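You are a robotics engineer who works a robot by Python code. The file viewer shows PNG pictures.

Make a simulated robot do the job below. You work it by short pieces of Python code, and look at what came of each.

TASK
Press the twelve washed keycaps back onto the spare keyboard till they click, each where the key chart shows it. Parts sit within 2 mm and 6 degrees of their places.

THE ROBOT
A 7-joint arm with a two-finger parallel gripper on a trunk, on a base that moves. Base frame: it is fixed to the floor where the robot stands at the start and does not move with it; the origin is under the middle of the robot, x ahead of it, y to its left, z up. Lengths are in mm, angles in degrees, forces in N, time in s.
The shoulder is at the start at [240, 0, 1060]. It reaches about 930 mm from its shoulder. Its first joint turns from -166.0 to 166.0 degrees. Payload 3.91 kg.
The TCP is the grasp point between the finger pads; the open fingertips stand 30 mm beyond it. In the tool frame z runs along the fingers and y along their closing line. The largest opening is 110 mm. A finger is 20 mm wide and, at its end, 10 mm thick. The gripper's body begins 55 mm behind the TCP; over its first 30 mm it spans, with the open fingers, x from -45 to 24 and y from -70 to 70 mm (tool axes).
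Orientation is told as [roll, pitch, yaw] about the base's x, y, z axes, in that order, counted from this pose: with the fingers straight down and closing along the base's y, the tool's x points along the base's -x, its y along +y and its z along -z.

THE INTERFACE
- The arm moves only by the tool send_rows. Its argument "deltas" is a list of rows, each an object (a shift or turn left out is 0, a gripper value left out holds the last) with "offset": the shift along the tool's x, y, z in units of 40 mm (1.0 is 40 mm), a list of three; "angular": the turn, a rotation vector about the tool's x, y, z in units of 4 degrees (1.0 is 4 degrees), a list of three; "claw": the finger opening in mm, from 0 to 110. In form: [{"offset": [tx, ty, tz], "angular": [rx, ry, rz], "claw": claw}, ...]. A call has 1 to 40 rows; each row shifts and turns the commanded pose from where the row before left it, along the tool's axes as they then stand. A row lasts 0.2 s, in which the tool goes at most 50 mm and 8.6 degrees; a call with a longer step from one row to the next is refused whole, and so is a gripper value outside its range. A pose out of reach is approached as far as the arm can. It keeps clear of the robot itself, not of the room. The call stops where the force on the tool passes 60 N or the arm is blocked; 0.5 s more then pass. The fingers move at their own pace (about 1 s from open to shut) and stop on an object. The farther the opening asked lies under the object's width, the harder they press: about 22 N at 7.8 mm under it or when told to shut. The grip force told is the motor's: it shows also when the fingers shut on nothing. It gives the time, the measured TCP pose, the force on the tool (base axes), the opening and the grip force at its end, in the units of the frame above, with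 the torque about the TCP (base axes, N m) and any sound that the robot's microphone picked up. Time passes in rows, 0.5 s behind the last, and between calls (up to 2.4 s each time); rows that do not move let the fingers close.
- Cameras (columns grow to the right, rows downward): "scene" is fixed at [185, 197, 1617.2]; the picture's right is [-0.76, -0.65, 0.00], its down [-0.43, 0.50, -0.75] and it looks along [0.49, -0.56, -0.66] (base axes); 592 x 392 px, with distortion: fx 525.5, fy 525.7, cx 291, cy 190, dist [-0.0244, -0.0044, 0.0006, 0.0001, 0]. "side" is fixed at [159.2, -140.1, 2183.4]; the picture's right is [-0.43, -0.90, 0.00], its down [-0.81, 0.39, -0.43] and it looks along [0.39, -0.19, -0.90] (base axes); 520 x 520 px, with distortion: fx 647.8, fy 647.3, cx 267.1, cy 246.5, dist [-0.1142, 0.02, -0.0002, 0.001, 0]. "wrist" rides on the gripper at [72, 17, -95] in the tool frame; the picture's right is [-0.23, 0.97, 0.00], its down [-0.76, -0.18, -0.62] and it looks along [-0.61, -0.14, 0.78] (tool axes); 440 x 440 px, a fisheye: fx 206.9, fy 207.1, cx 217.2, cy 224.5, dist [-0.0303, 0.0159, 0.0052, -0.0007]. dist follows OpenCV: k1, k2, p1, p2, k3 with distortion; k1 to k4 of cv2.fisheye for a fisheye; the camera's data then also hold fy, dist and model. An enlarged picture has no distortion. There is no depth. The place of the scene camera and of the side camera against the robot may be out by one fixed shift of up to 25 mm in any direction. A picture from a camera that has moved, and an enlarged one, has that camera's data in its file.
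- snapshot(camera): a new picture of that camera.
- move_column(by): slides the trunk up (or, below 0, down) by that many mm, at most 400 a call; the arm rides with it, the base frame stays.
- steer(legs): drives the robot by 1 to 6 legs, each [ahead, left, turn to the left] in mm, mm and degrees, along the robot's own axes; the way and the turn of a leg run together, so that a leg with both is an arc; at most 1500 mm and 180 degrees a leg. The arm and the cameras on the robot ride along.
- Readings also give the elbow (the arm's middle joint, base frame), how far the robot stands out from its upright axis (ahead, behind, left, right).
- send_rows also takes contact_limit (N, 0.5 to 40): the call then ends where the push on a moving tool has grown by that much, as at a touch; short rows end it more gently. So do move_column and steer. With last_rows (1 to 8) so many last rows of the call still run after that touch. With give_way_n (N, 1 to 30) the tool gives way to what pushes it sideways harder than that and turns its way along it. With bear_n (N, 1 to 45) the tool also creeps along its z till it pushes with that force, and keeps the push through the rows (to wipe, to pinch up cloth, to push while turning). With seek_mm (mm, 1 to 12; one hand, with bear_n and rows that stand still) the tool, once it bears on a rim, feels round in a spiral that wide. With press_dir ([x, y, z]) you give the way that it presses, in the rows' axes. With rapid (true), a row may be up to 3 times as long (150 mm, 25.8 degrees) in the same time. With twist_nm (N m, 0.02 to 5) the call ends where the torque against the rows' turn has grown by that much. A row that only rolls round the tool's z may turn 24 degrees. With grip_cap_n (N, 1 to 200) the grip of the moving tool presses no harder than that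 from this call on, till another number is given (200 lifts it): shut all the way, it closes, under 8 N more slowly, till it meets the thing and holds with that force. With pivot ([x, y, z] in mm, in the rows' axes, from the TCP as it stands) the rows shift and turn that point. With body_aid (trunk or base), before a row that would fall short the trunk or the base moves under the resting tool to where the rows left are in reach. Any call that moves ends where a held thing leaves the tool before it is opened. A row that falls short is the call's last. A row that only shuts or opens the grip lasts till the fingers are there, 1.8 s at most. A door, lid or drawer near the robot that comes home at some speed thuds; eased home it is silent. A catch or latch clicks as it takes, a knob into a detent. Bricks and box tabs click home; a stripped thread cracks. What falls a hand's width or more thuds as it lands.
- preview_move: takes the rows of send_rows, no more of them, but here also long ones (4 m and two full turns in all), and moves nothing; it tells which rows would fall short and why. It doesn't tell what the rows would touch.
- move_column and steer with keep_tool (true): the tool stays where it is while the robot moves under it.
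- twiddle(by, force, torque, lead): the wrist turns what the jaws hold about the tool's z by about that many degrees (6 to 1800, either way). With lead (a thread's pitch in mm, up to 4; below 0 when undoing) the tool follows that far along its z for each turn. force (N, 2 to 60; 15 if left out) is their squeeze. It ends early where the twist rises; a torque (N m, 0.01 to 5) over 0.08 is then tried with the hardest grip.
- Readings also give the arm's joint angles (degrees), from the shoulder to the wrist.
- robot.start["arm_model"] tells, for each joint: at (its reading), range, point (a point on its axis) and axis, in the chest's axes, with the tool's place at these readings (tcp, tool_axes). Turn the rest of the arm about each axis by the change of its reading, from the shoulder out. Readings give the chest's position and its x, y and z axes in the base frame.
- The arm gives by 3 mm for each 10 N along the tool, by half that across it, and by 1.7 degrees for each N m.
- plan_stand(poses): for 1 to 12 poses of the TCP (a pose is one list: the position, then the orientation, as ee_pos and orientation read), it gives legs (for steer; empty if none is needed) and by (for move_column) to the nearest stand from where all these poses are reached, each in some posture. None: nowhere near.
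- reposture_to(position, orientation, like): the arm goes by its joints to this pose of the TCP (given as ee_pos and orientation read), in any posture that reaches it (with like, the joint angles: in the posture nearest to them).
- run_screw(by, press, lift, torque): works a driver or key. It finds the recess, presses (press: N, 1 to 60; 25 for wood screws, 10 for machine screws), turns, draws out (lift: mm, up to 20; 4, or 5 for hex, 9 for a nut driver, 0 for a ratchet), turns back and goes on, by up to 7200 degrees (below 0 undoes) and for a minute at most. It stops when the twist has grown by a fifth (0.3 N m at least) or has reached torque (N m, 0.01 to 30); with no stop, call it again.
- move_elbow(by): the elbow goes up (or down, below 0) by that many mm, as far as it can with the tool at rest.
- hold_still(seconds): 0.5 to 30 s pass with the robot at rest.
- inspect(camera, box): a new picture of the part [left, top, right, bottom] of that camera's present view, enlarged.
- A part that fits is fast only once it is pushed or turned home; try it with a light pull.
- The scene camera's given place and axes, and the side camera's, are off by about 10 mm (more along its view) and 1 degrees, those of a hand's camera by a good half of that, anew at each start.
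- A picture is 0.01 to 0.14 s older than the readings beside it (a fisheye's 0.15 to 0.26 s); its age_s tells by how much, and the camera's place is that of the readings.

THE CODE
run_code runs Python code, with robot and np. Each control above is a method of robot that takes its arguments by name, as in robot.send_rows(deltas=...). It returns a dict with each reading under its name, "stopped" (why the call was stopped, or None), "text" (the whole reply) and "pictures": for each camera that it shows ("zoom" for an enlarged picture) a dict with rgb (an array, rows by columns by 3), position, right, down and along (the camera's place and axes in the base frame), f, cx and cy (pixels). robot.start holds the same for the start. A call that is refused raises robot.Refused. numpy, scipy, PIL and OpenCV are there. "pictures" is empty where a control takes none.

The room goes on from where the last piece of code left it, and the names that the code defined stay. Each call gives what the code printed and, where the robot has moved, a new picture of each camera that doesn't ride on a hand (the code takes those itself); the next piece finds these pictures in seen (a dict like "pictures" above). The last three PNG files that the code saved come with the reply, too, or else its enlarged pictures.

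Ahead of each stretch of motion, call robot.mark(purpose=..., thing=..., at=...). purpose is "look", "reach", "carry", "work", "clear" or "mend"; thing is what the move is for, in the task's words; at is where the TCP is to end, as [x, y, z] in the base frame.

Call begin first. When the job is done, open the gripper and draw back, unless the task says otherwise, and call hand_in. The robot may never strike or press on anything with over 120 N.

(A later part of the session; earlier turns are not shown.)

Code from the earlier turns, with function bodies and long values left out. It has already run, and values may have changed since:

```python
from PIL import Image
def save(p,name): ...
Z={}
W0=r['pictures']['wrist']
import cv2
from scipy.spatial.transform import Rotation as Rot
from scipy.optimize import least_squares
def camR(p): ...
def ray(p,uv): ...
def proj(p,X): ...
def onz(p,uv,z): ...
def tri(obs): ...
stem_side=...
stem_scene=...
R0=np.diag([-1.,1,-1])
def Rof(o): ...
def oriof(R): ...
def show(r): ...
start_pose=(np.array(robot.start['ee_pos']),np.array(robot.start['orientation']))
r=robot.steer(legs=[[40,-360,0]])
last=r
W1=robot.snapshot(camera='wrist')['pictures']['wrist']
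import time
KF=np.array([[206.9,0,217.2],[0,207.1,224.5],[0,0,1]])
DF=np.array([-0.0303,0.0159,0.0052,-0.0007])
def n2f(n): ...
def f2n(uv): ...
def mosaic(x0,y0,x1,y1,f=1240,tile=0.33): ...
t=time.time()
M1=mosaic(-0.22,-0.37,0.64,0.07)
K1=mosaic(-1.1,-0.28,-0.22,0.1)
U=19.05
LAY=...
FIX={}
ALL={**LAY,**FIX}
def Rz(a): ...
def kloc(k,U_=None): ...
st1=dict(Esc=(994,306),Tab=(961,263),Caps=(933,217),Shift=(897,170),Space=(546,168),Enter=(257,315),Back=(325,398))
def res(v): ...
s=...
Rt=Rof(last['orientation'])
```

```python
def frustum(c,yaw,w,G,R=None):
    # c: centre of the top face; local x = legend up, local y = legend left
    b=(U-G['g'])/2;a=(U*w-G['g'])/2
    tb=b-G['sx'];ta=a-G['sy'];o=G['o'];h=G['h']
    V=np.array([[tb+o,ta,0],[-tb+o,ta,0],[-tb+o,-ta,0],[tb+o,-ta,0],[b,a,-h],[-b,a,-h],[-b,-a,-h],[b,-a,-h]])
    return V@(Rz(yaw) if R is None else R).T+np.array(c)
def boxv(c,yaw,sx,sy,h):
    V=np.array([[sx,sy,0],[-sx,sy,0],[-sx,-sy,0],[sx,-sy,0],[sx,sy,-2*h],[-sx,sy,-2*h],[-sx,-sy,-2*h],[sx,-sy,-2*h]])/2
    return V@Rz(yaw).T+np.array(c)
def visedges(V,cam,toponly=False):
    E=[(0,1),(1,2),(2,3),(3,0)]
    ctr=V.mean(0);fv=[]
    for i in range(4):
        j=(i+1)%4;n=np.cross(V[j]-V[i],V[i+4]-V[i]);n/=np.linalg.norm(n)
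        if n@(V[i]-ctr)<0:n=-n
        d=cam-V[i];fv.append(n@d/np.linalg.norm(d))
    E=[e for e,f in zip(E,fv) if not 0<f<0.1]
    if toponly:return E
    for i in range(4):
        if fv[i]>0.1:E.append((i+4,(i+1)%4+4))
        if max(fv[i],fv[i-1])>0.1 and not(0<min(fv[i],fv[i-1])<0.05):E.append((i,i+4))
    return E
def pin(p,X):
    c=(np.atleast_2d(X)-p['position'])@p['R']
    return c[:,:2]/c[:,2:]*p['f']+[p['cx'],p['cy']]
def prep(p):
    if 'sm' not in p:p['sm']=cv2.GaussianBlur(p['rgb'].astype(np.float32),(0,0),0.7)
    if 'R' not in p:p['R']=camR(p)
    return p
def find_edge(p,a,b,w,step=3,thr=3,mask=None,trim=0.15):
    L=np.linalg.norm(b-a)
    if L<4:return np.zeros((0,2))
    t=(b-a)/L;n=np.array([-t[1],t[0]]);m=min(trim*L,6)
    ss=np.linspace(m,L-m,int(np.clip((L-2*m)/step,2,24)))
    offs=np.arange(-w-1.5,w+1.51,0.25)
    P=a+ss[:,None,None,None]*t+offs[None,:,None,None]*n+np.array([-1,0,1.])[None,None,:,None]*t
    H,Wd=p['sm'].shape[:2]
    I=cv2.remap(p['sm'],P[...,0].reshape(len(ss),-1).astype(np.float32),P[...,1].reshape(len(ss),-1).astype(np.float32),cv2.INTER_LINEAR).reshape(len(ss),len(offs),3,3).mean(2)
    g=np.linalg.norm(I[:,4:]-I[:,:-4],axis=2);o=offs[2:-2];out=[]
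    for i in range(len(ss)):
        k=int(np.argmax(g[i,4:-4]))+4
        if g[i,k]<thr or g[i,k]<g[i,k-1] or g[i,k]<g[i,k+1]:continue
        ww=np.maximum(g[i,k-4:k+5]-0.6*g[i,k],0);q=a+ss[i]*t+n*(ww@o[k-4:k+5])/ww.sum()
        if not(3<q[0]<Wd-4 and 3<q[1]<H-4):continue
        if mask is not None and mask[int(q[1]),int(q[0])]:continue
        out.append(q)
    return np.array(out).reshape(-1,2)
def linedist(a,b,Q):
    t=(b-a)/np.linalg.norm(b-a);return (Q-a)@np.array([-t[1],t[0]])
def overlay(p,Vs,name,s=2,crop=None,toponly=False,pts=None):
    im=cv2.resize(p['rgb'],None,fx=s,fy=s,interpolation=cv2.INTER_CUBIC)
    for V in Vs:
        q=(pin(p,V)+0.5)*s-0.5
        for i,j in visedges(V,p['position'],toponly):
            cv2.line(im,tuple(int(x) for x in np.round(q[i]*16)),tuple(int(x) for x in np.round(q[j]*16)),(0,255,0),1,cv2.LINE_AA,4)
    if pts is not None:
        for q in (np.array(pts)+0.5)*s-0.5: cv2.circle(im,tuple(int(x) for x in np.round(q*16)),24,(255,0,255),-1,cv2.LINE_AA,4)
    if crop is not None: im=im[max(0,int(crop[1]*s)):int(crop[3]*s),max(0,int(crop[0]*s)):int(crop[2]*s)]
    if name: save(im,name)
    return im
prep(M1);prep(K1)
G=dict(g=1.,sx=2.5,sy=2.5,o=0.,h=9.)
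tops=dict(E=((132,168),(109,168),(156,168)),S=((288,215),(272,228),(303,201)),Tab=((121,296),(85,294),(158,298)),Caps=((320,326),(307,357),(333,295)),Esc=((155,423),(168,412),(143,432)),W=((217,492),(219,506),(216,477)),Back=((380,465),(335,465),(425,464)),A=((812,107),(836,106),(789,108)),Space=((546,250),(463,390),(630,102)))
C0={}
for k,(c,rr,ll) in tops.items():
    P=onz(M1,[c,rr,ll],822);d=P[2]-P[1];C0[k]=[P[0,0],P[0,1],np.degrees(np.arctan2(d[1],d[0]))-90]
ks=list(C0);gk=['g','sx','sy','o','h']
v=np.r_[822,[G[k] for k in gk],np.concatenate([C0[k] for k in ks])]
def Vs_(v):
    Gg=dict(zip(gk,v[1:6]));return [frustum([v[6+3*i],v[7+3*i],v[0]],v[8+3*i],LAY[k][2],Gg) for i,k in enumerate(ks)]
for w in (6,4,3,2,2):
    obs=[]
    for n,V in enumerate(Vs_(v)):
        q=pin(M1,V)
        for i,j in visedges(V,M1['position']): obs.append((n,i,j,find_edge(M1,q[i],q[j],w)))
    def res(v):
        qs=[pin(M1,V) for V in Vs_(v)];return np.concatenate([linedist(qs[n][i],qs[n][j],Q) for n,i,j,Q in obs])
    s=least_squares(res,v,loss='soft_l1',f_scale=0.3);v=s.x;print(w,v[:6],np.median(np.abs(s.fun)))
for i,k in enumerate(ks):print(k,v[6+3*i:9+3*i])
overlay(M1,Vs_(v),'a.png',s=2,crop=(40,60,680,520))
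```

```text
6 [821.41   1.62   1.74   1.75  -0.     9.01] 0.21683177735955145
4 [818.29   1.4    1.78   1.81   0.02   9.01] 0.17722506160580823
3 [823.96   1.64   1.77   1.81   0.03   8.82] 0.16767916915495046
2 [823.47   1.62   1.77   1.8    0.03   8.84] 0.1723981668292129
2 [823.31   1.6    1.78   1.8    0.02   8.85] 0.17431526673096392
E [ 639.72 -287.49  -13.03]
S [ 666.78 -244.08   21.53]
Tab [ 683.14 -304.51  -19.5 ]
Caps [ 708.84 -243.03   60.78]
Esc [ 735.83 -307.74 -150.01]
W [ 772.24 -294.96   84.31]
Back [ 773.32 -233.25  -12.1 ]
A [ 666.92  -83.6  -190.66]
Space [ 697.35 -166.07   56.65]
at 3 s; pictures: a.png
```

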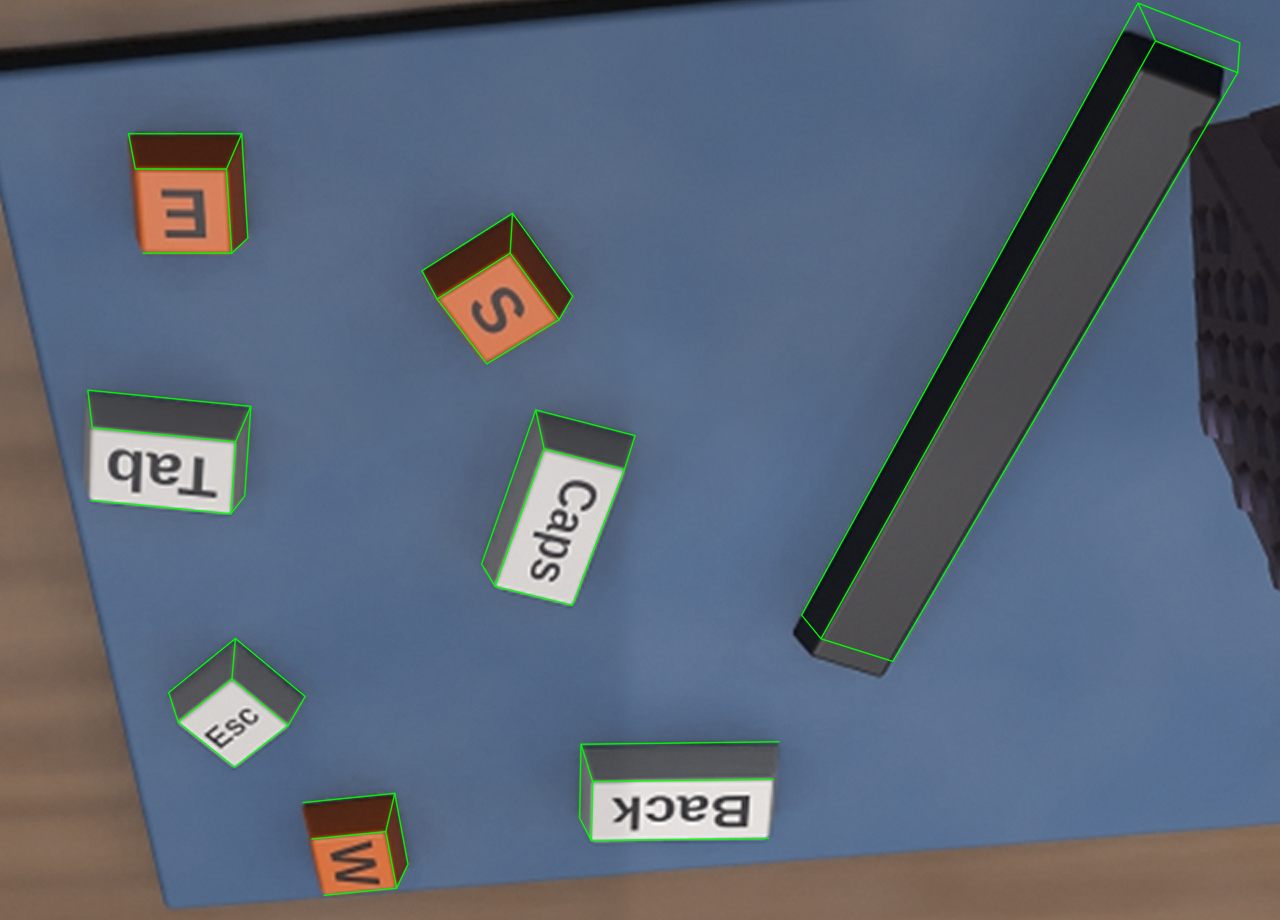

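```python
import glob
print([f for f in glob.glob('/usr/share/fonts/**/*.ttf',recursive=True)][:20])
G=dict(zip(gk,v[1:6]));C1={k:v[6+3*i:9+3*i].copy() for i,k in enumerate(ks)};z1=v[0]
def rect(p,c,yaw,hw,hh,s=14):
    ys,xs=np.mgrid[-hh:hh:1/s,-hw:hw:1/s]
    X=np.stack([-ys,-xs,0*xs],-1).reshape(-1,3)@Rz(yaw).T+c
    q=pin(prep(p),X).reshape(*xs.shape,2).astype(np.float32)
    return cv2.remap(p['rgb'],q[...,0],q[...,1],cv2.INTER_CUBIC)
ims=[rect(M1,[*C1[k][:2],z1],C1[k][2],9,9) for k in('E','S','W','A','Esc')]
Z['sD']=robot.inspect(camera='side',box=[85,262,170,347])['pictures']['zoom']
save(np.concatenate(ims,1),'a.png');save(Z['sD'],'b.png')
save(robot.inspect(camera='side',box=[262,95,342,175])['pictures']['zoom'],'c.png')
```

```text
[]
at 3 s; pictures: a.png, b.png, c.png
```

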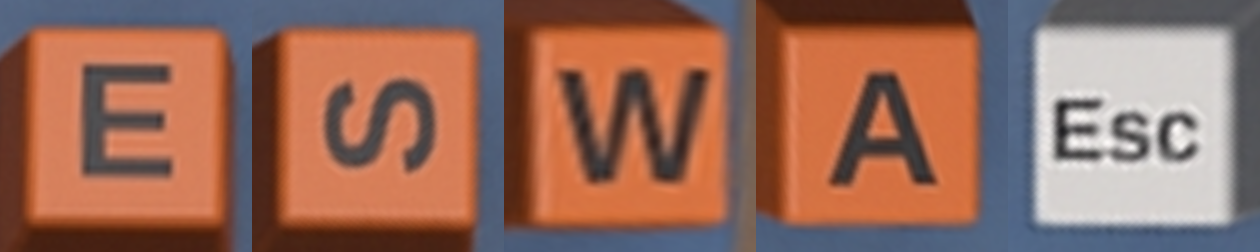

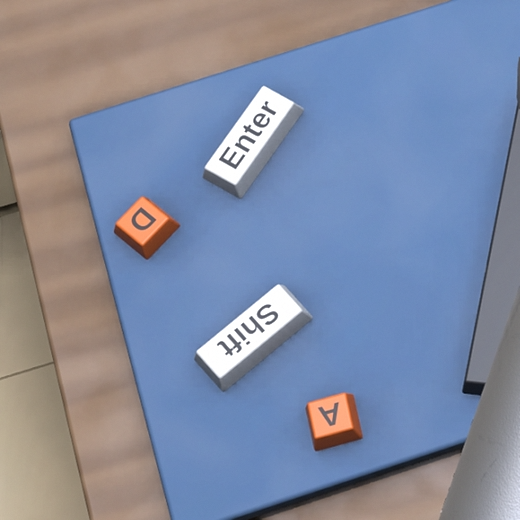

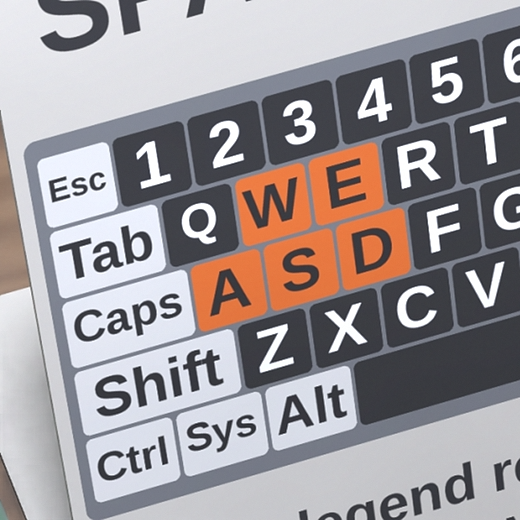

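```python
cmd=dict(p=np.array([559.2,-225.9,1082.5]),R=Rof([0,0,0.2]),claw=110.)
LOG=[]
def yawof(R): return oriof(R)[2]
def mkrows(poses,claws=None):
    p,R=cmd['p'].copy(),cmd['R'].copy();rows=[]
    for i,(q,Q) in enumerate(poses):
        row=dict(offset=(R.T@(np.array(q)-p)/40).tolist(),angular=(Rot.from_matrix(R.T@Q).as_rotvec(degrees=True)/4).tolist())
        if claws is not None and claws[i] is not None:row['claw']=float(claws[i])
        rows.append(row);p,R=np.array(q,float),Q
    return rows
def run(poses,claws=None,**kw):
    global last
    rows=mkrows(poses,claws)
    r=robot.send_rows(deltas=rows,**kw);last=r
    cmd['p'],cmd['R']=np.array(poses[-1][0],float),poses[-1][1]
    if claws is not None:
        for c in claws:
            if c is not None:cmd['claw']=c
    LOG.append((cmd['p'].copy(),cmd['R'].copy(),{k:v for k,v in r.items() if k!='pictures'}))
    show(r);print('   cmd',cmd['p'],oriof(cmd['R']),'read-cmd',np.array(r['ee_pos'])-cmd['p'])
    return r
def curve(p1,dyaw,h0=0,h1=0,v=38,w=8.0,ramp=2.5,p0=None,Rs=None,nmin=2):
    p0=cmd['p'] if p0 is None else np.array(p0,float);Rs=cmd['R'] if Rs is None else Rs;p1=np.array(p1,float);up=np.array([0,0,1.])
    t=np.linspace(0,1,801)[:,None]
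    C=[p0,p0+up*h0*0.7,p0+up*h0+(p1-p0)*[.15,.15,0],p1+up*h1-(p1-p0)*[.15,.15,0],p1+up*h1*0.7,p1]
    from math import comb
    B=[comb(5,i)*t**i*(1-t)**(5-i) for i in range(6)]
    P=sum(b*c for b,c in zip(B,C));Y=(sum(b*c for b,c in zip(B,[0,0,.15,.85,1,1]))*dyaw)[:,0]
    ds=(np.linalg.norm(np.diff(P,axis=0)*[1,1,1.6],axis=1)/v)**4+(np.abs(np.diff(Y))/w)**4
    S=np.r_[0,np.cumsum(ds**.25+1e-12)]
    n=nmin
    while True:
        k=np.arange(n)+0.5;sp=np.minimum(1,np.minimum(k,n-k)/ramp)
        if sp.sum()>=S[-1]:break
        n+=1
    ss=np.cumsum(sp)/sp.sum()*S[-1]
    return [(np.array([np.interp(s_,S,P[:,i]) for i in range(3)]),Rz(np.interp(s_,S,Y))@Rs) for s_ in ss]
ps=curve([662.5,-233.5,909],111.3,0,40)
print(len(ps));print(robot.preview_move(deltas=mkrows(ps))['text'])
```

```text
17
every row is in reach
at 3 s; pictures: scene, side
```

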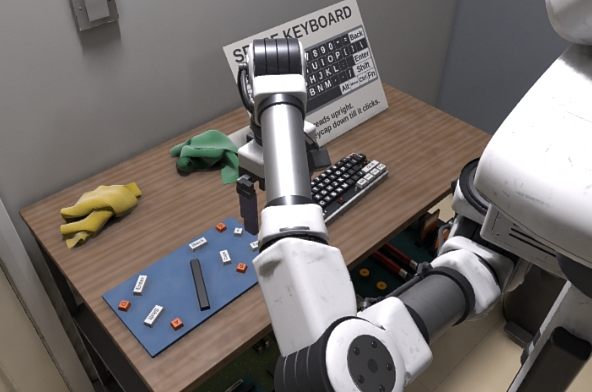

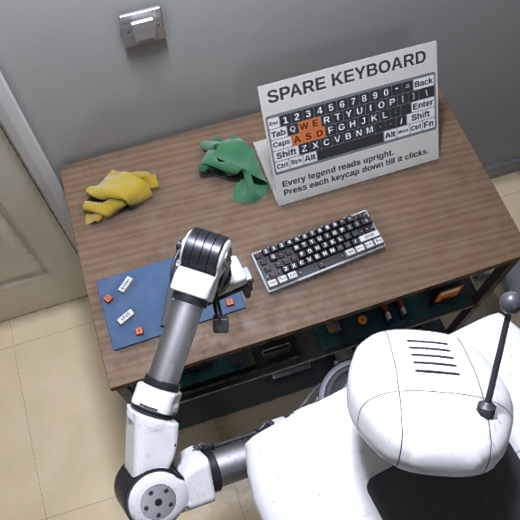

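```python
robot.mark(purpose='reach',thing='S keycap',at=[662.5,-233.5,861])
r=run(ps,[28]*len(ps))
M2=mosaic(-0.75,-0.85,0.55,0.12);prep(M2)
save(M2,'a.png');print(M2['position'])
```

```text
{'stopped': None, 'time_s': 7.2, 'ee_pos': [662.7, -234.0, 909.1], 'orientation': [-0.1, 0.2, 111.5], 'wrist_force': [1.1, 0.2, 0.9], 'finger_gap': 28.2, 'grip_force': 0.0, 'joint angles': [-80.2, 107.0, 90.4, 123.4, 75.8, 80.3, 26.7]}
   >> joints allow a turn about the tool's z of: [140.0, -80.0]
   cmd [ 662.5 -233.5  909. ] [  0.    0.  111.5] read-cmd [ 0.2 -0.5  0.1]
[ 673.7 -307.  1003.7]
at 7 s; pictures: scene, side, a.png
```

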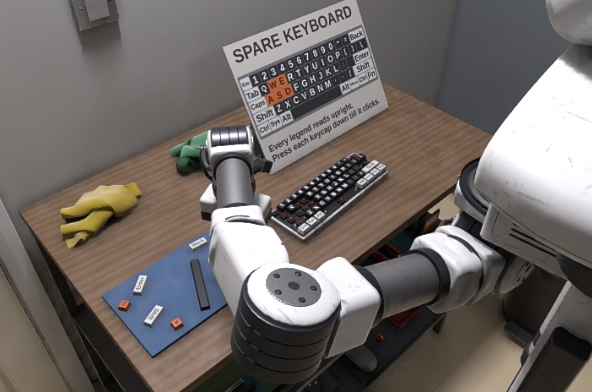

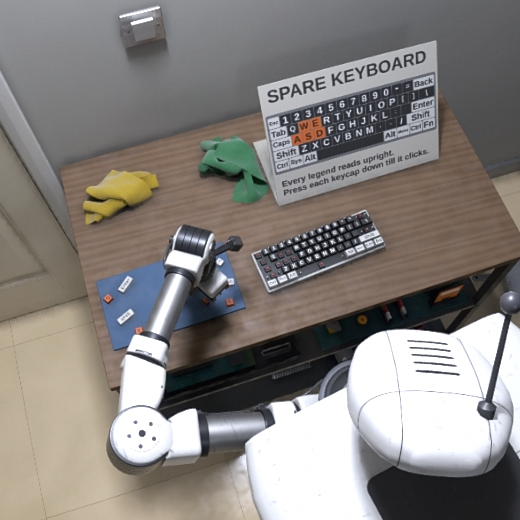

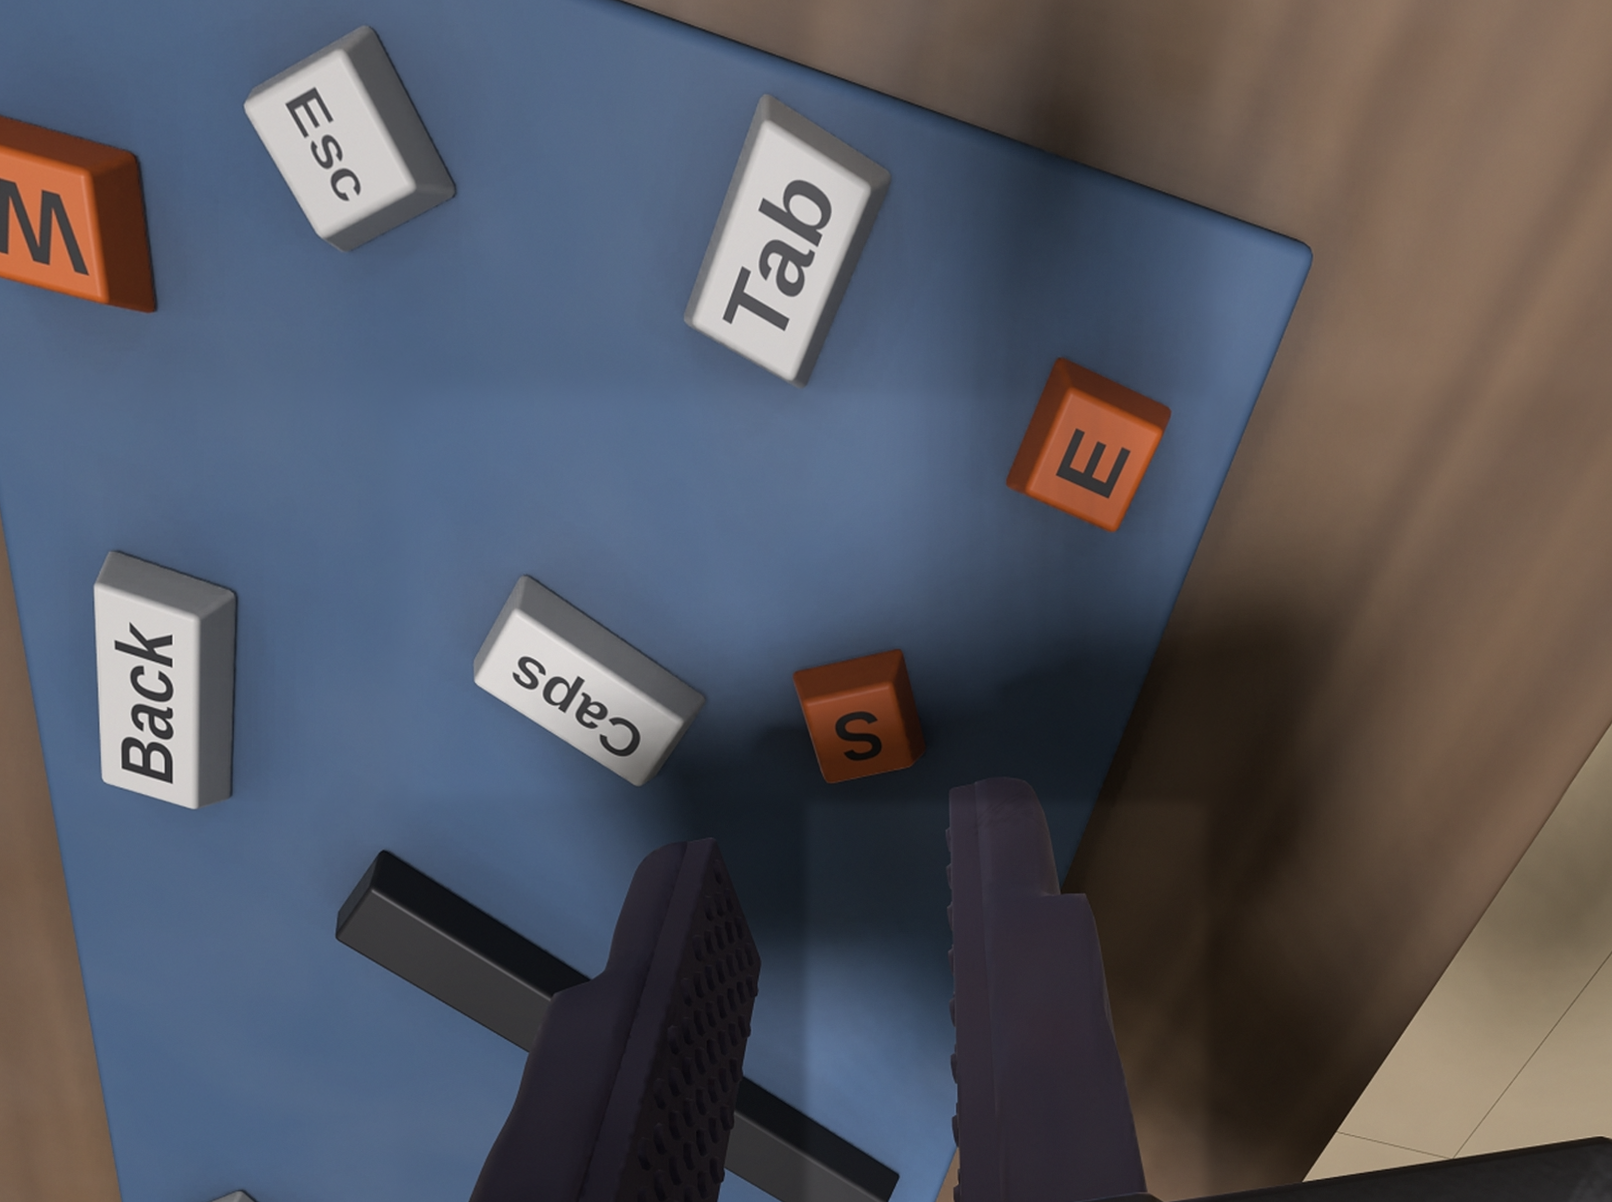

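```python
def orth(M):
    u,s,vt=np.linalg.svd(M);return u@vt
def meanR(Rs):return orth(sum(Rs))
for p,o,e in ((W0,start_pose[1],start_pose[0]),(M1,M1['ori'],M1['ee']),(M2,M2['ori'],M2['ee'])):
    print(np.round(Rof(o).T@camR(p),4).tolist(),Rof(o).T@(p['position']-e))
RcN=meanR([Rof(o).T@camR(p) for p,o in((W0,start_pose[1]),(M1,M1['ori']),(M2,M2['ori']))]);tN=np.array([72,17,-95.])
ST={}
PR={}  # parameters
def add_station(name,pics,ee=None,ori=None):
    p=pics[0];ee=p['ee'] if ee is None else ee;ori=p['ori'] if ori is None else ori
    for q in pics:
        if 'pos0' not in q:q['pos0']=np.array(q['position']).copy()
        prep(q)
    R=meanR([Rof(ori),camR(p)@RcN.T]);t=(np.array(ee)+p['pos0']-R@tN)/2
    ST[name]=dict(R=R,t=t,pics=pics,gap=p.get('gap',110));PR['st_'+name]=np.zeros(6)
def toolpose(name,P=None):
    P=P or PR;d=P['st_'+name];s=ST[name]
    return s['t']+d[:3],Rot.from_rotvec(d[3:],degrees=True).as_matrix()@s['R']
def camtool(P=None):
    P=P or PR;return P['he'][:3],Rot.from_rotvec(P['he'][3:],degrees=True).as_matrix()@RcN
def setcam(name,P=None):
    t,R=toolpose(name,P);tc,Rc=camtool(P)
    for p in ST[name]['pics']:p['position']=t+R@tc;p['R']=R@Rc
def fingermask(name,p,held=None,grow=7):
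    t,R=toolpose(name);g=ST[name]['gap']/2;m=np.zeros(p['rgb'].shape[:2],np.uint8)
    B=[]
    for sg in(1,-1):
        B.append([[x,sg*y,z] for x in(-10.5,10.5) for y in(g-.5,g+10.5) for z in(30.5,0)])
        B.append([[x,sg*y,z] for x in(-12,12) for y,z in((g-.5,13),(g+14,13),(g-.5,-55),(g+19,-55))])
    B.append([[x,y,-55] for x in(-45,25) for y in(-70,70)])
    B=[np.array(b)@R.T+t for b in B]
    if held is not None:B.append(held)
    for b in B:cv2.fillConvexPoly(m,cv2.convexHull(np.round(pin(p,b)).astype(np.int32)),1)
    return cv2.dilate(m,np.ones((2*grow+1,2*grow+1),np.uint8))
def Gof(P):return dict(g=P['G'][0],sx=P['G'][1],sy=P['G'][1],o=0,h=P['G'][2])
def kbR(P):return Rot.from_rotvec([*P['kbt'],0],degrees=True).as_matrix()@Rz(P['kb'][3])
def objV(o,P=None):
    P=P or PR;kind,k=o[:2];sc=P['sc'][0]
    if kind=='mat':
        c=P['c_'+k];ctr=np.array([c[0],c[1],P['zc'][0]]);return ctr+sc*frustum([0,0,0],c[2],LAY[k][2],Gof(P))
    if kind=='key':return P['kb'][:3]+sc*frustum(kloc(k),0,ALL[k][2],Gof(P))@kbR(P).T
    if kind=='stem':return P['kb'][:3]+sc*boxv(kloc(k)-[0,0,P['stem'][0]],0,P['stem'][1],P['stem'][1],P['stem'][2])@kbR(P).T
    if kind=='held':
        h=P['h_'+k];t,R=toolpose(o[2]);Q=R@R0
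        return t+(h[:3]+sc*frustum([0,0,0],0,LAY[k][2],Gof(P),R=Rot.from_euler('zyx',h[:2:-1],degrees=True).as_matrix()))@Q.T
    if kind=='free':
        h=P['f_'+k];return P['kb'][:3]+sc*frustum(kloc(k)+h[:3],0,ALL[k][2],Gof(P),R=Rot.from_euler('xyz',h[3:],degrees=True).as_matrix())@kbR(P).T
def collect(name,objs,w,held=None,thr=3):
    setcam(name);out=[]
    for pi,p in enumerate(ST[name]['pics']):
        m0=fingermask(name,p);m1=m0 if held is None else fingermask(name,p,objV(('held',held,name)))
        H,Wd=m0.shape
        for o in objs:
            V=objV(o)
            if ((V-p['position'])@p['R'][:,2]).min()<10:continue
            q=pin(p,V)
            if q[:,0].max()<0 or q[:,1].max()<0 or q[:,0].min()>Wd or q[:,1].min()>H:continue
            I,J,Q=[],[],[]
            for i,j in visedges(V,p['position'],toponly=o[0] in('key','free')):
                e=find_edge(p,q[i],q[j],w,mask=m0 if o[0]=='held' else m1,thr=thr,step=4)
                I+=[i]*len(e);J+=[j]*len(e);Q+=list(e)
            if len(I):out.append((name,pi,o,np.array(I),np.array(J),np.array(Q)))
    return out
def edgeres(obs,P):
    for n in {o[0] for o in obs}:setcam(n,P)
    out=[];cache={}
    for name,pi,o,I,J,Q in obs:
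        if o not in cache:cache[o]=objV(o,P)
        q=pin(ST[name]['pics'][pi],cache[o]);t=q[J]-q[I];t/=np.linalg.norm(t,axis=1)[:,None];d=Q-q[I]
        out.append(d[:,1]*t[:,0]-d[:,0]*t[:,1])
    return out
SIG=np.array([.4,.4,.4,.08,.08,.08])
def solve(free,obs,extra=None,wpx=0.35,fs=0.6):
    sizes=[len(PR[k]) for k in free];x0=np.concatenate([PR[k] for k in free]).astype(float)
    def un(x):
        P=dict(PR);i=0
        for k,n in zip(free,sizes):P[k]=x0[i:i+n]+x[i:i+n];i+=n
        return P
    def res(x):
        P=un(x);r=[]
        if obs:
            e=np.concatenate(edgeres(obs,P));r.append(wpx*np.sign(e)*fs*np.sqrt(2*(np.sqrt(1+(e/fs)**2)-1)))
        for k in free:
            if k.startswith('st_'):r.append(P[k]/SIG/ST[k[3:]].get('loose',1))
        if extra:r.append(extra(P))
        return np.concatenate(r)
    def jac(x):
        r0=res(x);return np.stack([(res(x+1e-3*e)-r0)/1e-3 for e in np.eye(len(x))],1)
    s=least_squares(res,np.zeros(len(x0)),jac=jac,method='lm',max_nfev=25,xtol=1e-5,ftol=1e-6)
    PR.update(un(s.x))
    for n in ST:setcam(n)
    return s
PR.update(he=np.array([76,27.5,-105.6,0,0,0]),G=np.array([1.2,1.9,9.]),sc=np.array([1.]),zc=np.array([834.]),kb=np.array([658,-511,847,-3.6]),kbt=np.zeros(2),stem=np.array([4.,4.5,3.5]))
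add_station('s0',[Z['fL'],Z['w0mat'],Z['w0kb']],*start_pose);add_station('s1',[M1,K1]);add_station('s2',[M2])
for k in C1:PR['c_'+k]=C1[k]+[-4,10.5,0]
PR['c_S'][2]+=90
PR['c_Shift']=np.array([705,-60,198.]);PR['c_Enter']=np.array([775,-85,30.]);PR['c_D']=np.array([755,-35,-66.])
pts=[('s2',0,'S',(858,735)),('s2',0,'E',(1093,464)),('s2',0,'Tab',(778,257)),('s2',0,'Esc',(328,146)),('s2',0,'Caps',(581,698)),('s2',0,'Back',(148,702)),
('s1',0,'S',(288,215)),('s1',0,'E',(132,166)),('s1',0,'Tab',(121,296)),('s1',0,'Esc',(156,422)),('s1',0,'Caps',(320,324)),('s1',0,'Back',(380,465)),('s1',0,'W',(216,489)),('s1',0,'A',(812,107)),('s1',0,'Space',(544,256)),
('s0',0,'S',(153/2,411/2)),('s0',0,'Esc',(124/2,605/2)),('s0',0,'Shift',(773/2,418/2)),('s0',0,'Enter',(788/2,593/2)),('s0',1,'D',(385,259)),('s0',1,'E',(78,203))]
fing=[('s1',0,(10,55,30),(636,125)),('s1',0,(-10,55,30),(641,272)),('s1',1,(10,-55,30),(848,193)),('s1',1,(-10,-55,30),(912,312)),('s2',0,(10,14.1,30),(950,788)),('s2',0,(10,-14.1,30),(713,837)),('s2',0,(-10,-14.1,30),(761,966))]
def ex0(P):
    for n in ST:setcam(n,P)
    r=[(pin(ST[n]['pics'][i],[*P['c_'+k][:2],P['zc'][0]])[0]-uv)/2 for n,i,k,uv in pts]
    r+=[(pin(K1,objV(('stem',k),P)[:4].mean(0))[0]-uv)/2 for k,uv in st1.items()]
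    r+=[[P['c_'+k][2]-PR['c_'+k][2] for k in LAY],[(P['he'][2]+105.6)/.1]]
    return np.concatenate(r)
s=solve(['he','zc','kb','st_s0','st_s1','st_s2']+['c_'+k for k in LAY],[],ex0)
for k in PR:print(k,PR[k])
print(ex0(PR))
for n,i,X,uv in fing:
    t,R=toolpose(n);p=ST[n]['pics'][i];d=R.T@p['R']@np.array([(uv[0]-p['cx'])/p['f'],(uv[1]-p['cy'])/p['f'],1]);c=PR['he'][:3];print(X,c+d*(30-c[2])/d[2])
overlay(M2,[objV(('mat',k)) for k in('S','E','Tab','Esc','W','Caps','Back','Space')],'a.png',s=1)
overlay(K1,[objV(('key',k)) for k in FIX]+[objV(('stem',k)) for k in LAY],'b.png',s=1.5,toponly=True)
```

```text
[[-0.2269, -0.7619, -0.6066], [0.9739, -0.1784, -0.1401], [-0.0015, -0.6226, 0.7825]] [ 72.3  17.  -94.7]
[[-0.2277, -0.7629, -0.6051], [0.9737, -0.179, -0.1407], [-0.0009, -0.6213, 0.7836]] [ 71.77  18.55 -95.63]
[[-0.2254, -0.7617, -0.6074], [0.9743, -0.1775, -0.1389], [-0.002, -0.6231, 0.7821]] [ 72.28  16.36 -94.38]
he [  75.15   26.53 -105.6    -0.02   -0.08   -0.63]
G [1.2 1.9 9. ]
sc [1.]
zc [835.47]
kb [ 663.13 -510.43  846.39   -2.97]
kbt [0. 0.]
stem [4.  4.5 3.5]
st_s0 [-0.    0.03 -0.03  0.01  0.01  0.  ]
st_s1 [ 0.   -0.03 -0.02 -0.01 -0.   -0.01]
st_s2 [-0.    0.    0.06  0.   -0.    0.01]
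c_E [ 637.64 -276.15  -13.03]
c_S [ 664.01 -233.03  111.53]
c_Tab [ 681.21 -292.89  -19.5 ]
c_Caps [ 705.86 -232.02   60.78]
c_Esc [ 733.93 -295.58 -150.01]
c_W [ 768.43 -282.47   84.31]
c_Back [ 770.2  -221.31  -12.1 ]
c_A [ 662.76  -74.03 -190.66]
c_Space [ 696.08 -155.77   56.65]
c_Shift [705.77 -58.62 198.  ]
c_Enter [775.8  -84.57  30.  ]
c_D [761.79 -37.54 -66.  ]
[ 0.01 -0.25 -0.01 -0.16  0.02 -0.05  0.1  -0.13 -0.15  0.66 -0.01  0.06  0.31 -0.23  0.47 -0.15  0.17 -0.04  0.39  0.22 -1.38  0.18 -0.13  0.03 -0.   -0.
 -0.   -0.   -0.   -0.    0.27 -0.03  0.14 -0.19  0.   -0.    0.   -0.    0.   -0.   -0.31  0.02 -0.03  0.04 -0.02  0.18  0.02  0.13 -0.29 -0.22  0.48 -0.42
 -0.09  0.34 -0.09 -0.01  0.    0.    0.    0.    0.    0.    0.    0.    0.    0.    0.    0.    0.  ]
(10, 55, 30) [ 8.48 54.93 30.  ]
(-10, 55, 30) [-11.31  54.81  30.  ]
(10, -55, 30) [  8.31 -55.13  30.  ]
(-10, -55, 30) [-10.99 -55.48  30.  ]
(10, 14.1, 30) [ 8.71 14.57 30.  ]
(10, -14.1, 30) [  8.6  -15.17  30.  ]
(-10, -14.1, 30) [-11.03 -15.14  30.  ]
at 7 s; pictures: a.png, b.png
```

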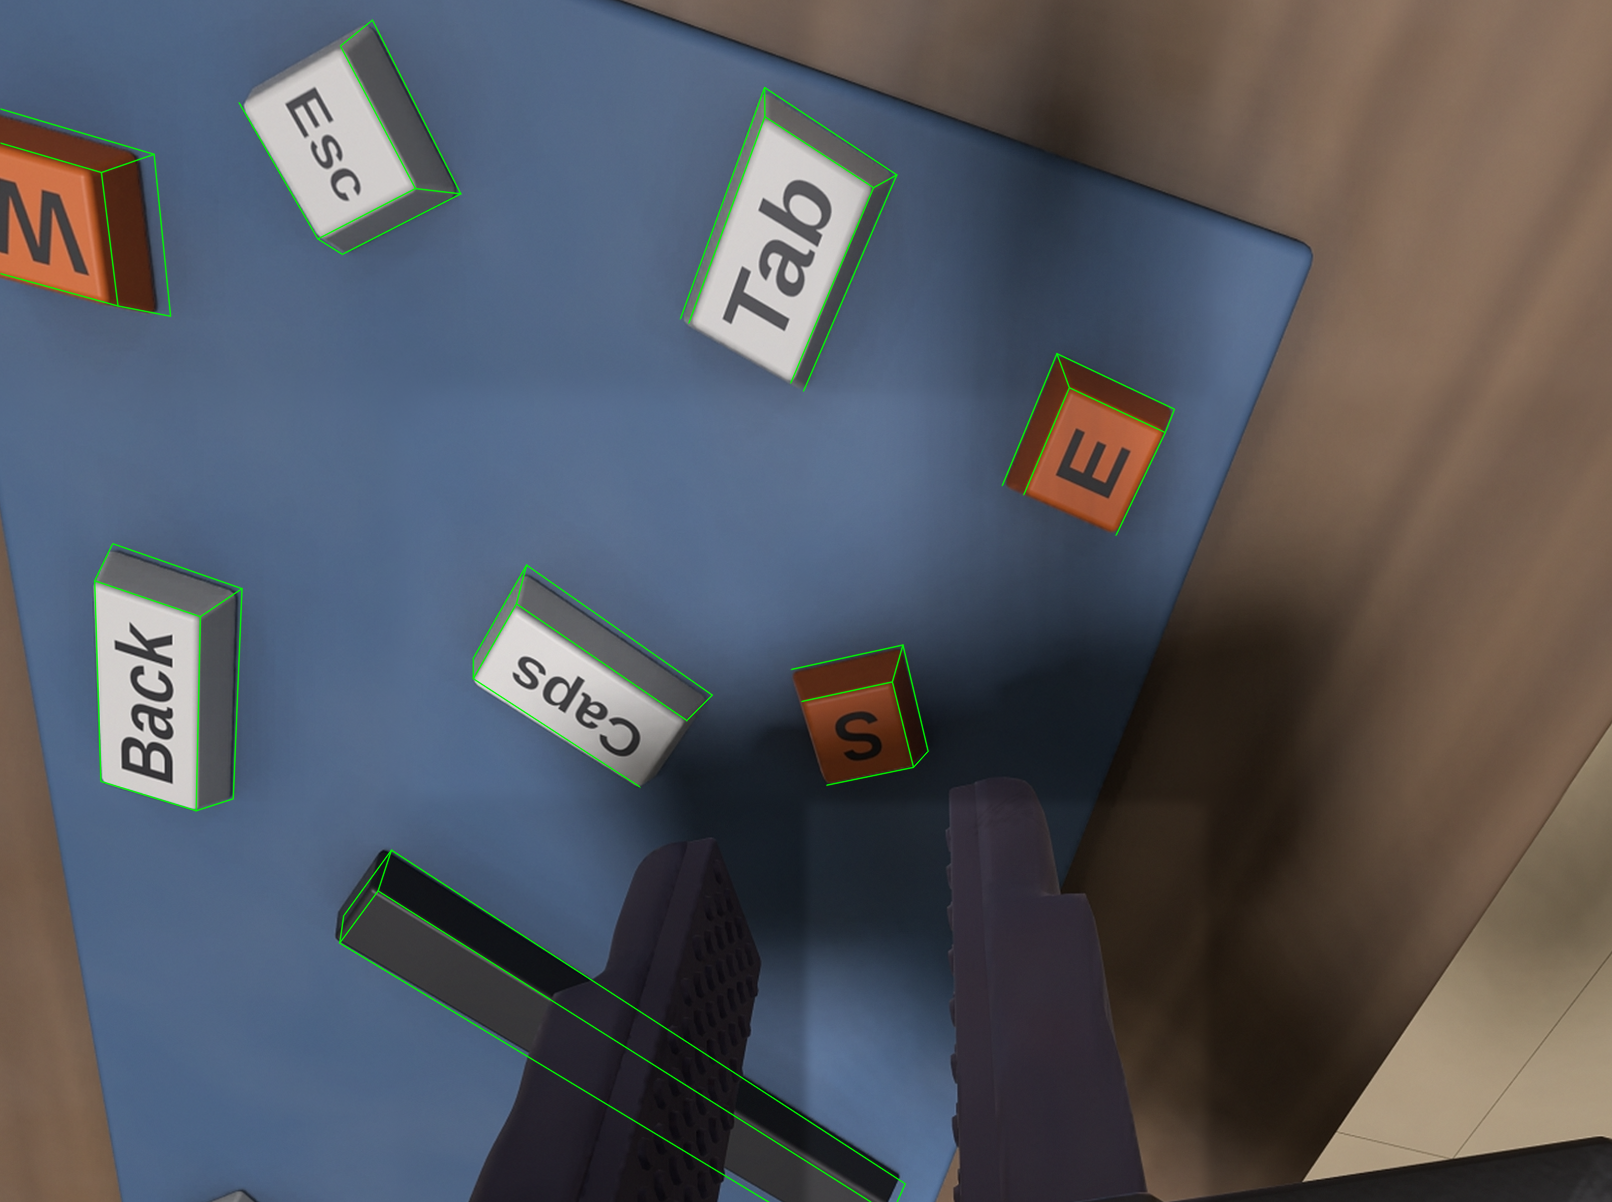

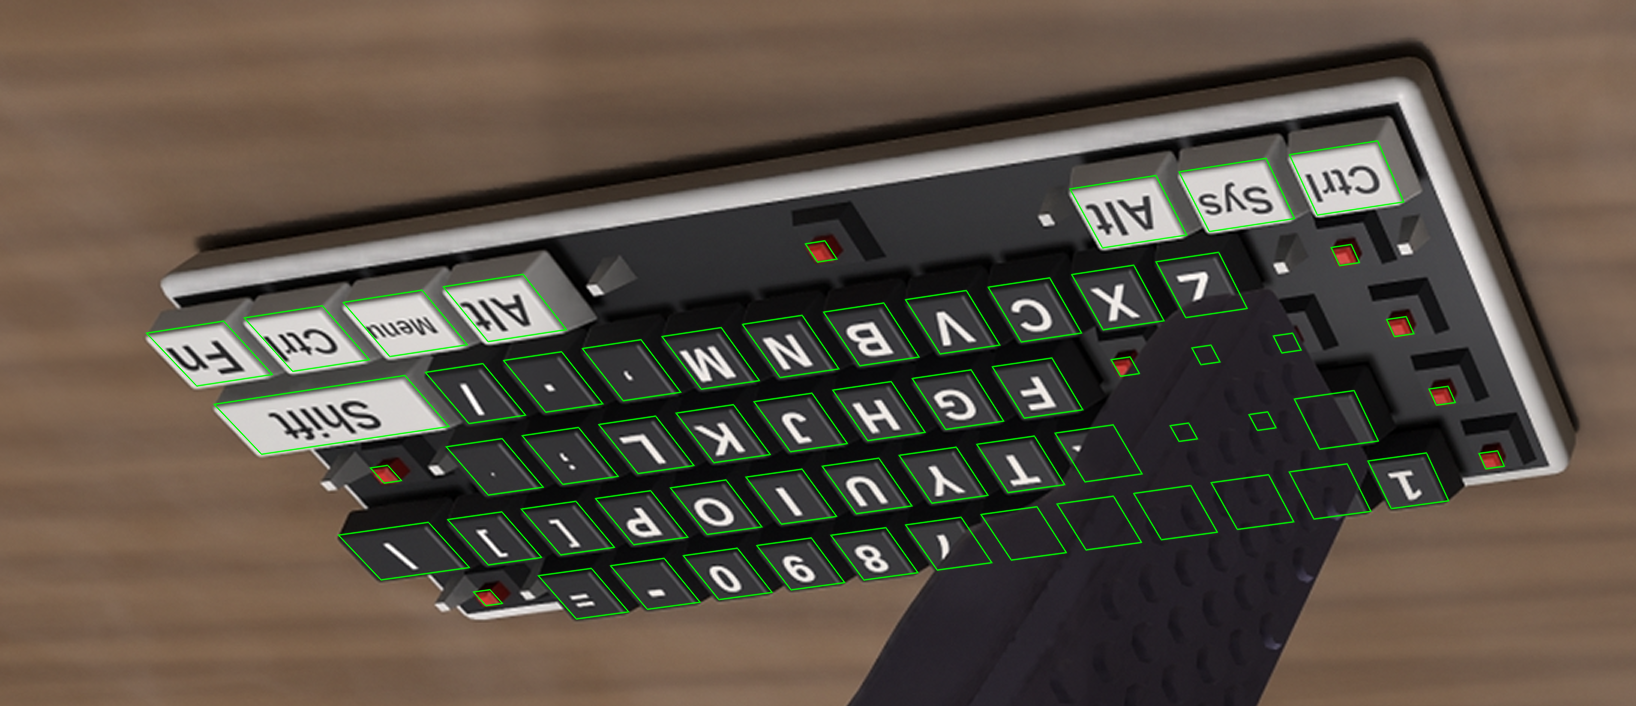

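```python
PR['c_W']+=[1.2,0.5,0]
matobjs=[('mat',k) for k in LAY];keyobjs=[('key',k) for k in FIX];stemobjs=[('stem',k) for k in LAY]
def ex1(P):
    return np.concatenate([np.concatenate([(P['c_'+k]-PR['c_'+k])/20 for k in LAY]),[(P['he'][2]+105.6)/.1]])
for w in (5,3,2):
    obs=collect('s0',matobjs,w)+collect('s1',matobjs+keyobjs+stemobjs,min(w,3))+collect('s2',matobjs,w*1.5)
    s=solve(['he','zc','kb','G','sc','stem','st_s0','st_s1','st_s2']+['c_'+k for k in LAY],obs,ex1)
for k in PR:print(k,np.round(PR[k],3).tolist())
def rectplane(n,i,y,s=12):
    t,R=toolpose(n);zs,xs=np.mgrid[-10:38:1/s,-16:16:1/s]
    X=np.stack([xs,0*xs+y,zs],-1).reshape(-1,3)@R.T+t;p=ST[n]['pics'][i]
    q=pin(p,X).reshape(*xs.shape,2).astype(np.float32)
    return np.clip(cv2.remap(p['rgb'],q[...,0],q[...,1],cv2.INTER_CUBIC)*3.5,0,255).astype(np.uint8)
ims=[rectplane('s0',0,-55),rectplane('s1',1,-55),rectplane('s2',0,-14.05)]
for im in ims:
    im[480,::4]=[0,255,0];im[::4,72]=[0,255,0];im[::4,312]=[0,255,0]
save(np.concatenate(ims,1),'a.png')
c=PR['c_S'];save(np.clip(rect(M2,[c[0],c[1],PR['zc'][0]],c[2],9,9,30)*1.6,0,255).astype(np.uint8),'b.png')
overlay(M2,[objV(o) for o in matobjs[:]],'c.png',s=2,crop=(450,330,1200,820))
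```

```text
he [75.945, 27.149, -105.601, 0.039, -0.132, -0.576]
G [1.658, 1.756, 8.265]
sc [1.013]
zc [834.592]
kb [665.008, -514.706, 843.314, -2.987]
kbt [0.0, 0.0]
stem [4.643, 4.045, 3.984]
st_s0 [0.028, 0.207, -0.133, 0.045, 0.016, 0.047]
st_s1 [-0.009, -0.193, -0.009, 0.009, -0.029, -0.025]
st_s2 [0.066, 0.103, 0.177, 0.011, 0.02, 0.006]
c_E [637.426, -276.744, -13.09]
c_S [663.918, -233.114, 111.487]
c_Tab [681.108, -293.336, -18.862]
c_Caps [706.151, -231.772, 61.252]
c_Esc [733.823, -296.015, -149.773]
c_W [770.047, -282.834, 84.912]
c_Back [770.753, -221.239, -11.788]
c_A [662.502, -72.884, -189.992]
c_Space [696.703, -156.744, 57.38]
c_Shift [705.031, -58.695, 197.256]
c_Enter [775.852, -85.135, 34.417]
c_D [761.613, -38.788, -64.046]
at 7 s; pictures: a.png, b.png, c.png
```

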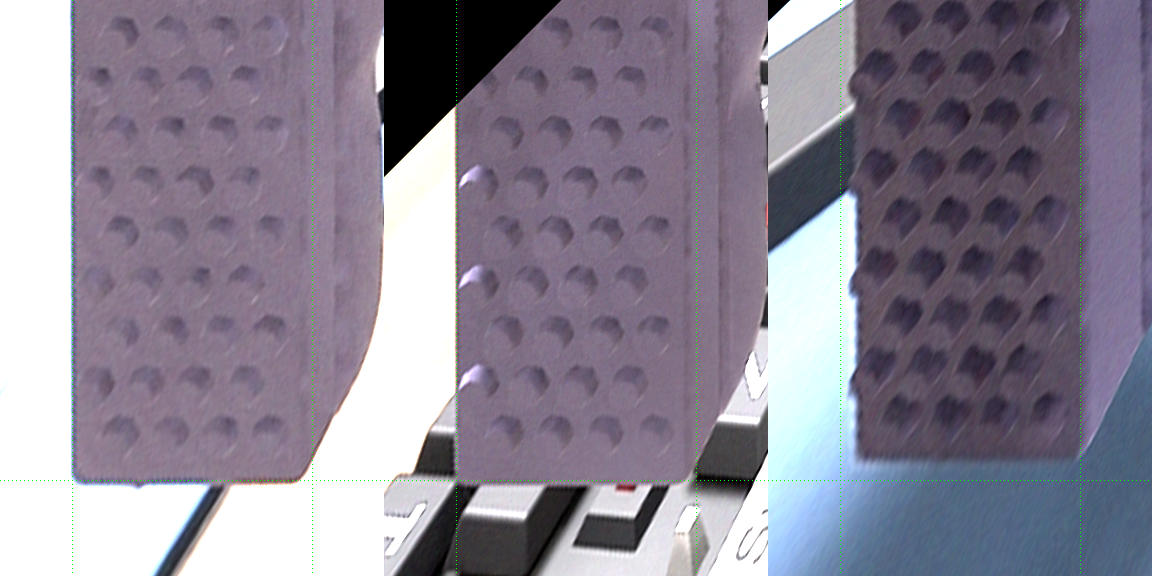

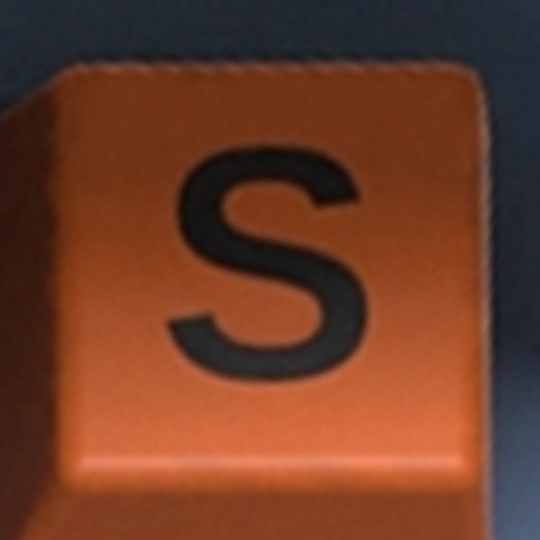

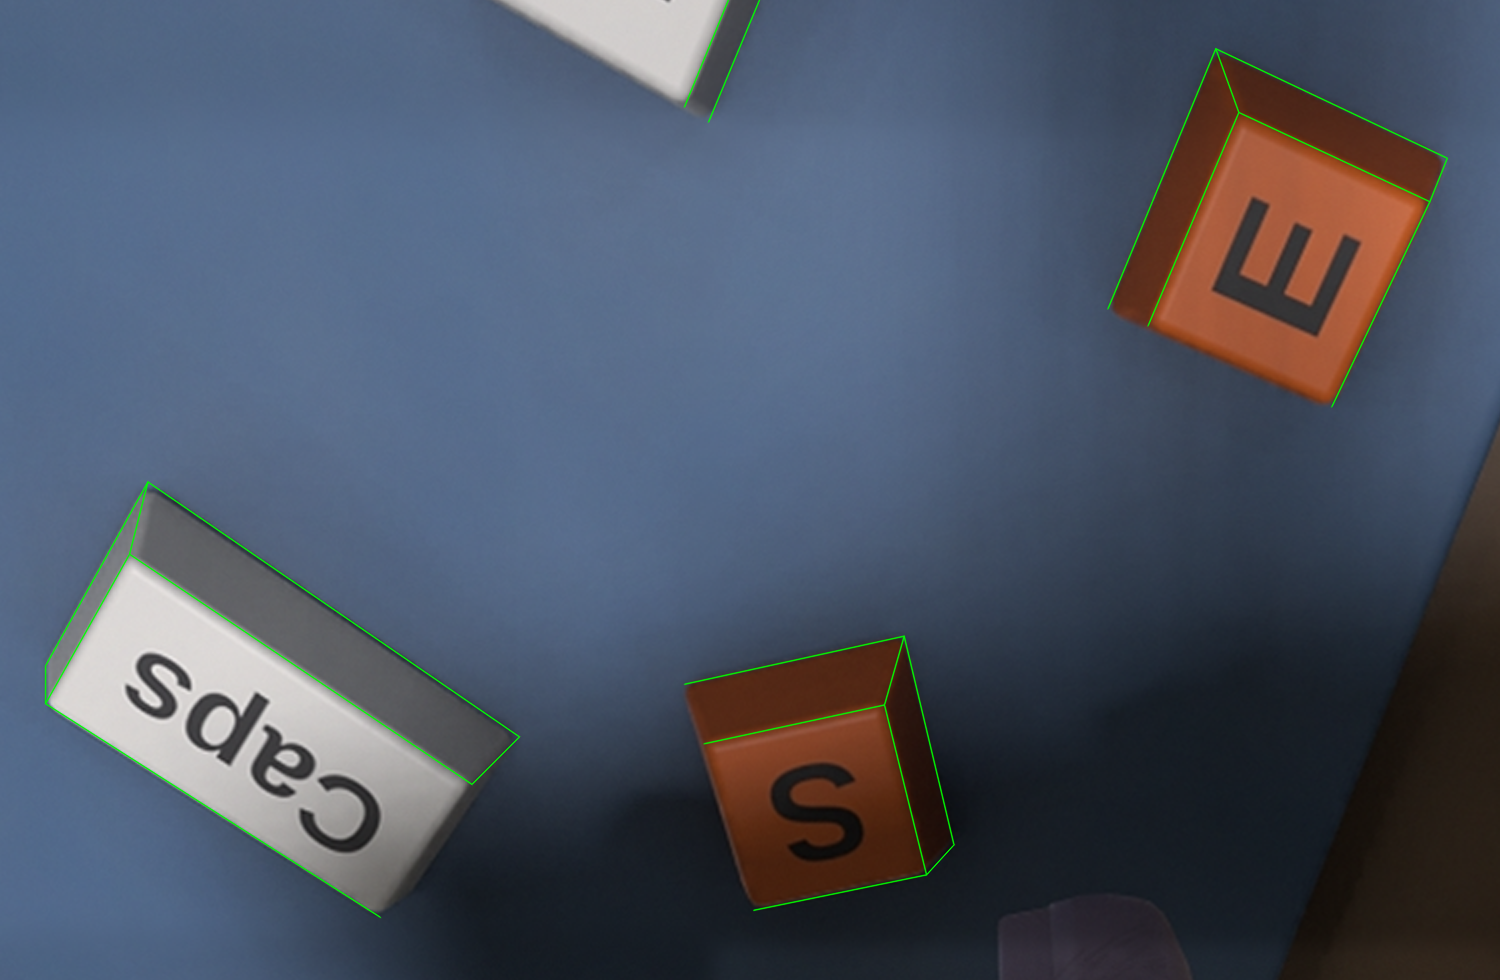

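```python
dz=2.3
PR['he'][2]-=dz;PR['zc']+=dz;PR['kb'][2]+=dz
HEZ=PR['he'][2]
for n in ST:setcam(n)
t,R=toolpose('s2');print(t,oriof(R),cmd['p'])
c=PR['c_S'];tgt=np.array([c[0],c[1],PR['zc'][0]-4.5+30])
ps=curve(cmd['p']+tgt-t,c[2]-yawof(R),0,20,v=25)
print(len(ps))
r=run(ps)
M3=mosaic(-0.75,-0.85,0.55,0.12);add_station('s3',[M3]);setcam('s3')
for w in (10,5,3):
    obs=collect('s3',matobjs,w);solve(['st_s3'],obs)
t,R=toolpose('s3');print(t,oriof(R),tgt,PR['st_s3'])
overlay(M3,[objV(o) for o in matobjs],'a.png',s=1)
```

```text
[ 663.08 -233.89  908.99] [ -0.08   0.15 111.54] [ 662.5 -233.5  909. ]
6
{'stopped': None, 'time_s': 8.6, 'ee_pos': [663.3, -234.2, 862.8], 'orientation': [-0.1, 0.2, 111.4], 'wrist_force': [-1.2, -0.6, 2.1], 'finger_gap': 27.8, 'grip_force': 0.1, 'joint angles': [-78.9, 104.0, 96.3, 124.0, 81.6, 76.9, 25.4]}
   >> joints allow a turn about the tool's z of: [140.0, -170.0]
   cmd [ 663.34 -232.72  862.41] [  0.     0.   111.45] read-cmd [-0.04 -1.48  0.39]
[ 663.93 -233.43  864.3 ] [ -0.19   0.19 111.36] [ 663.92 -233.11  862.39] [ 0.77  0.9   0.74  0.01 -0.05 -0.1 ]
at 9 s; pictures: scene, side, a.png
```

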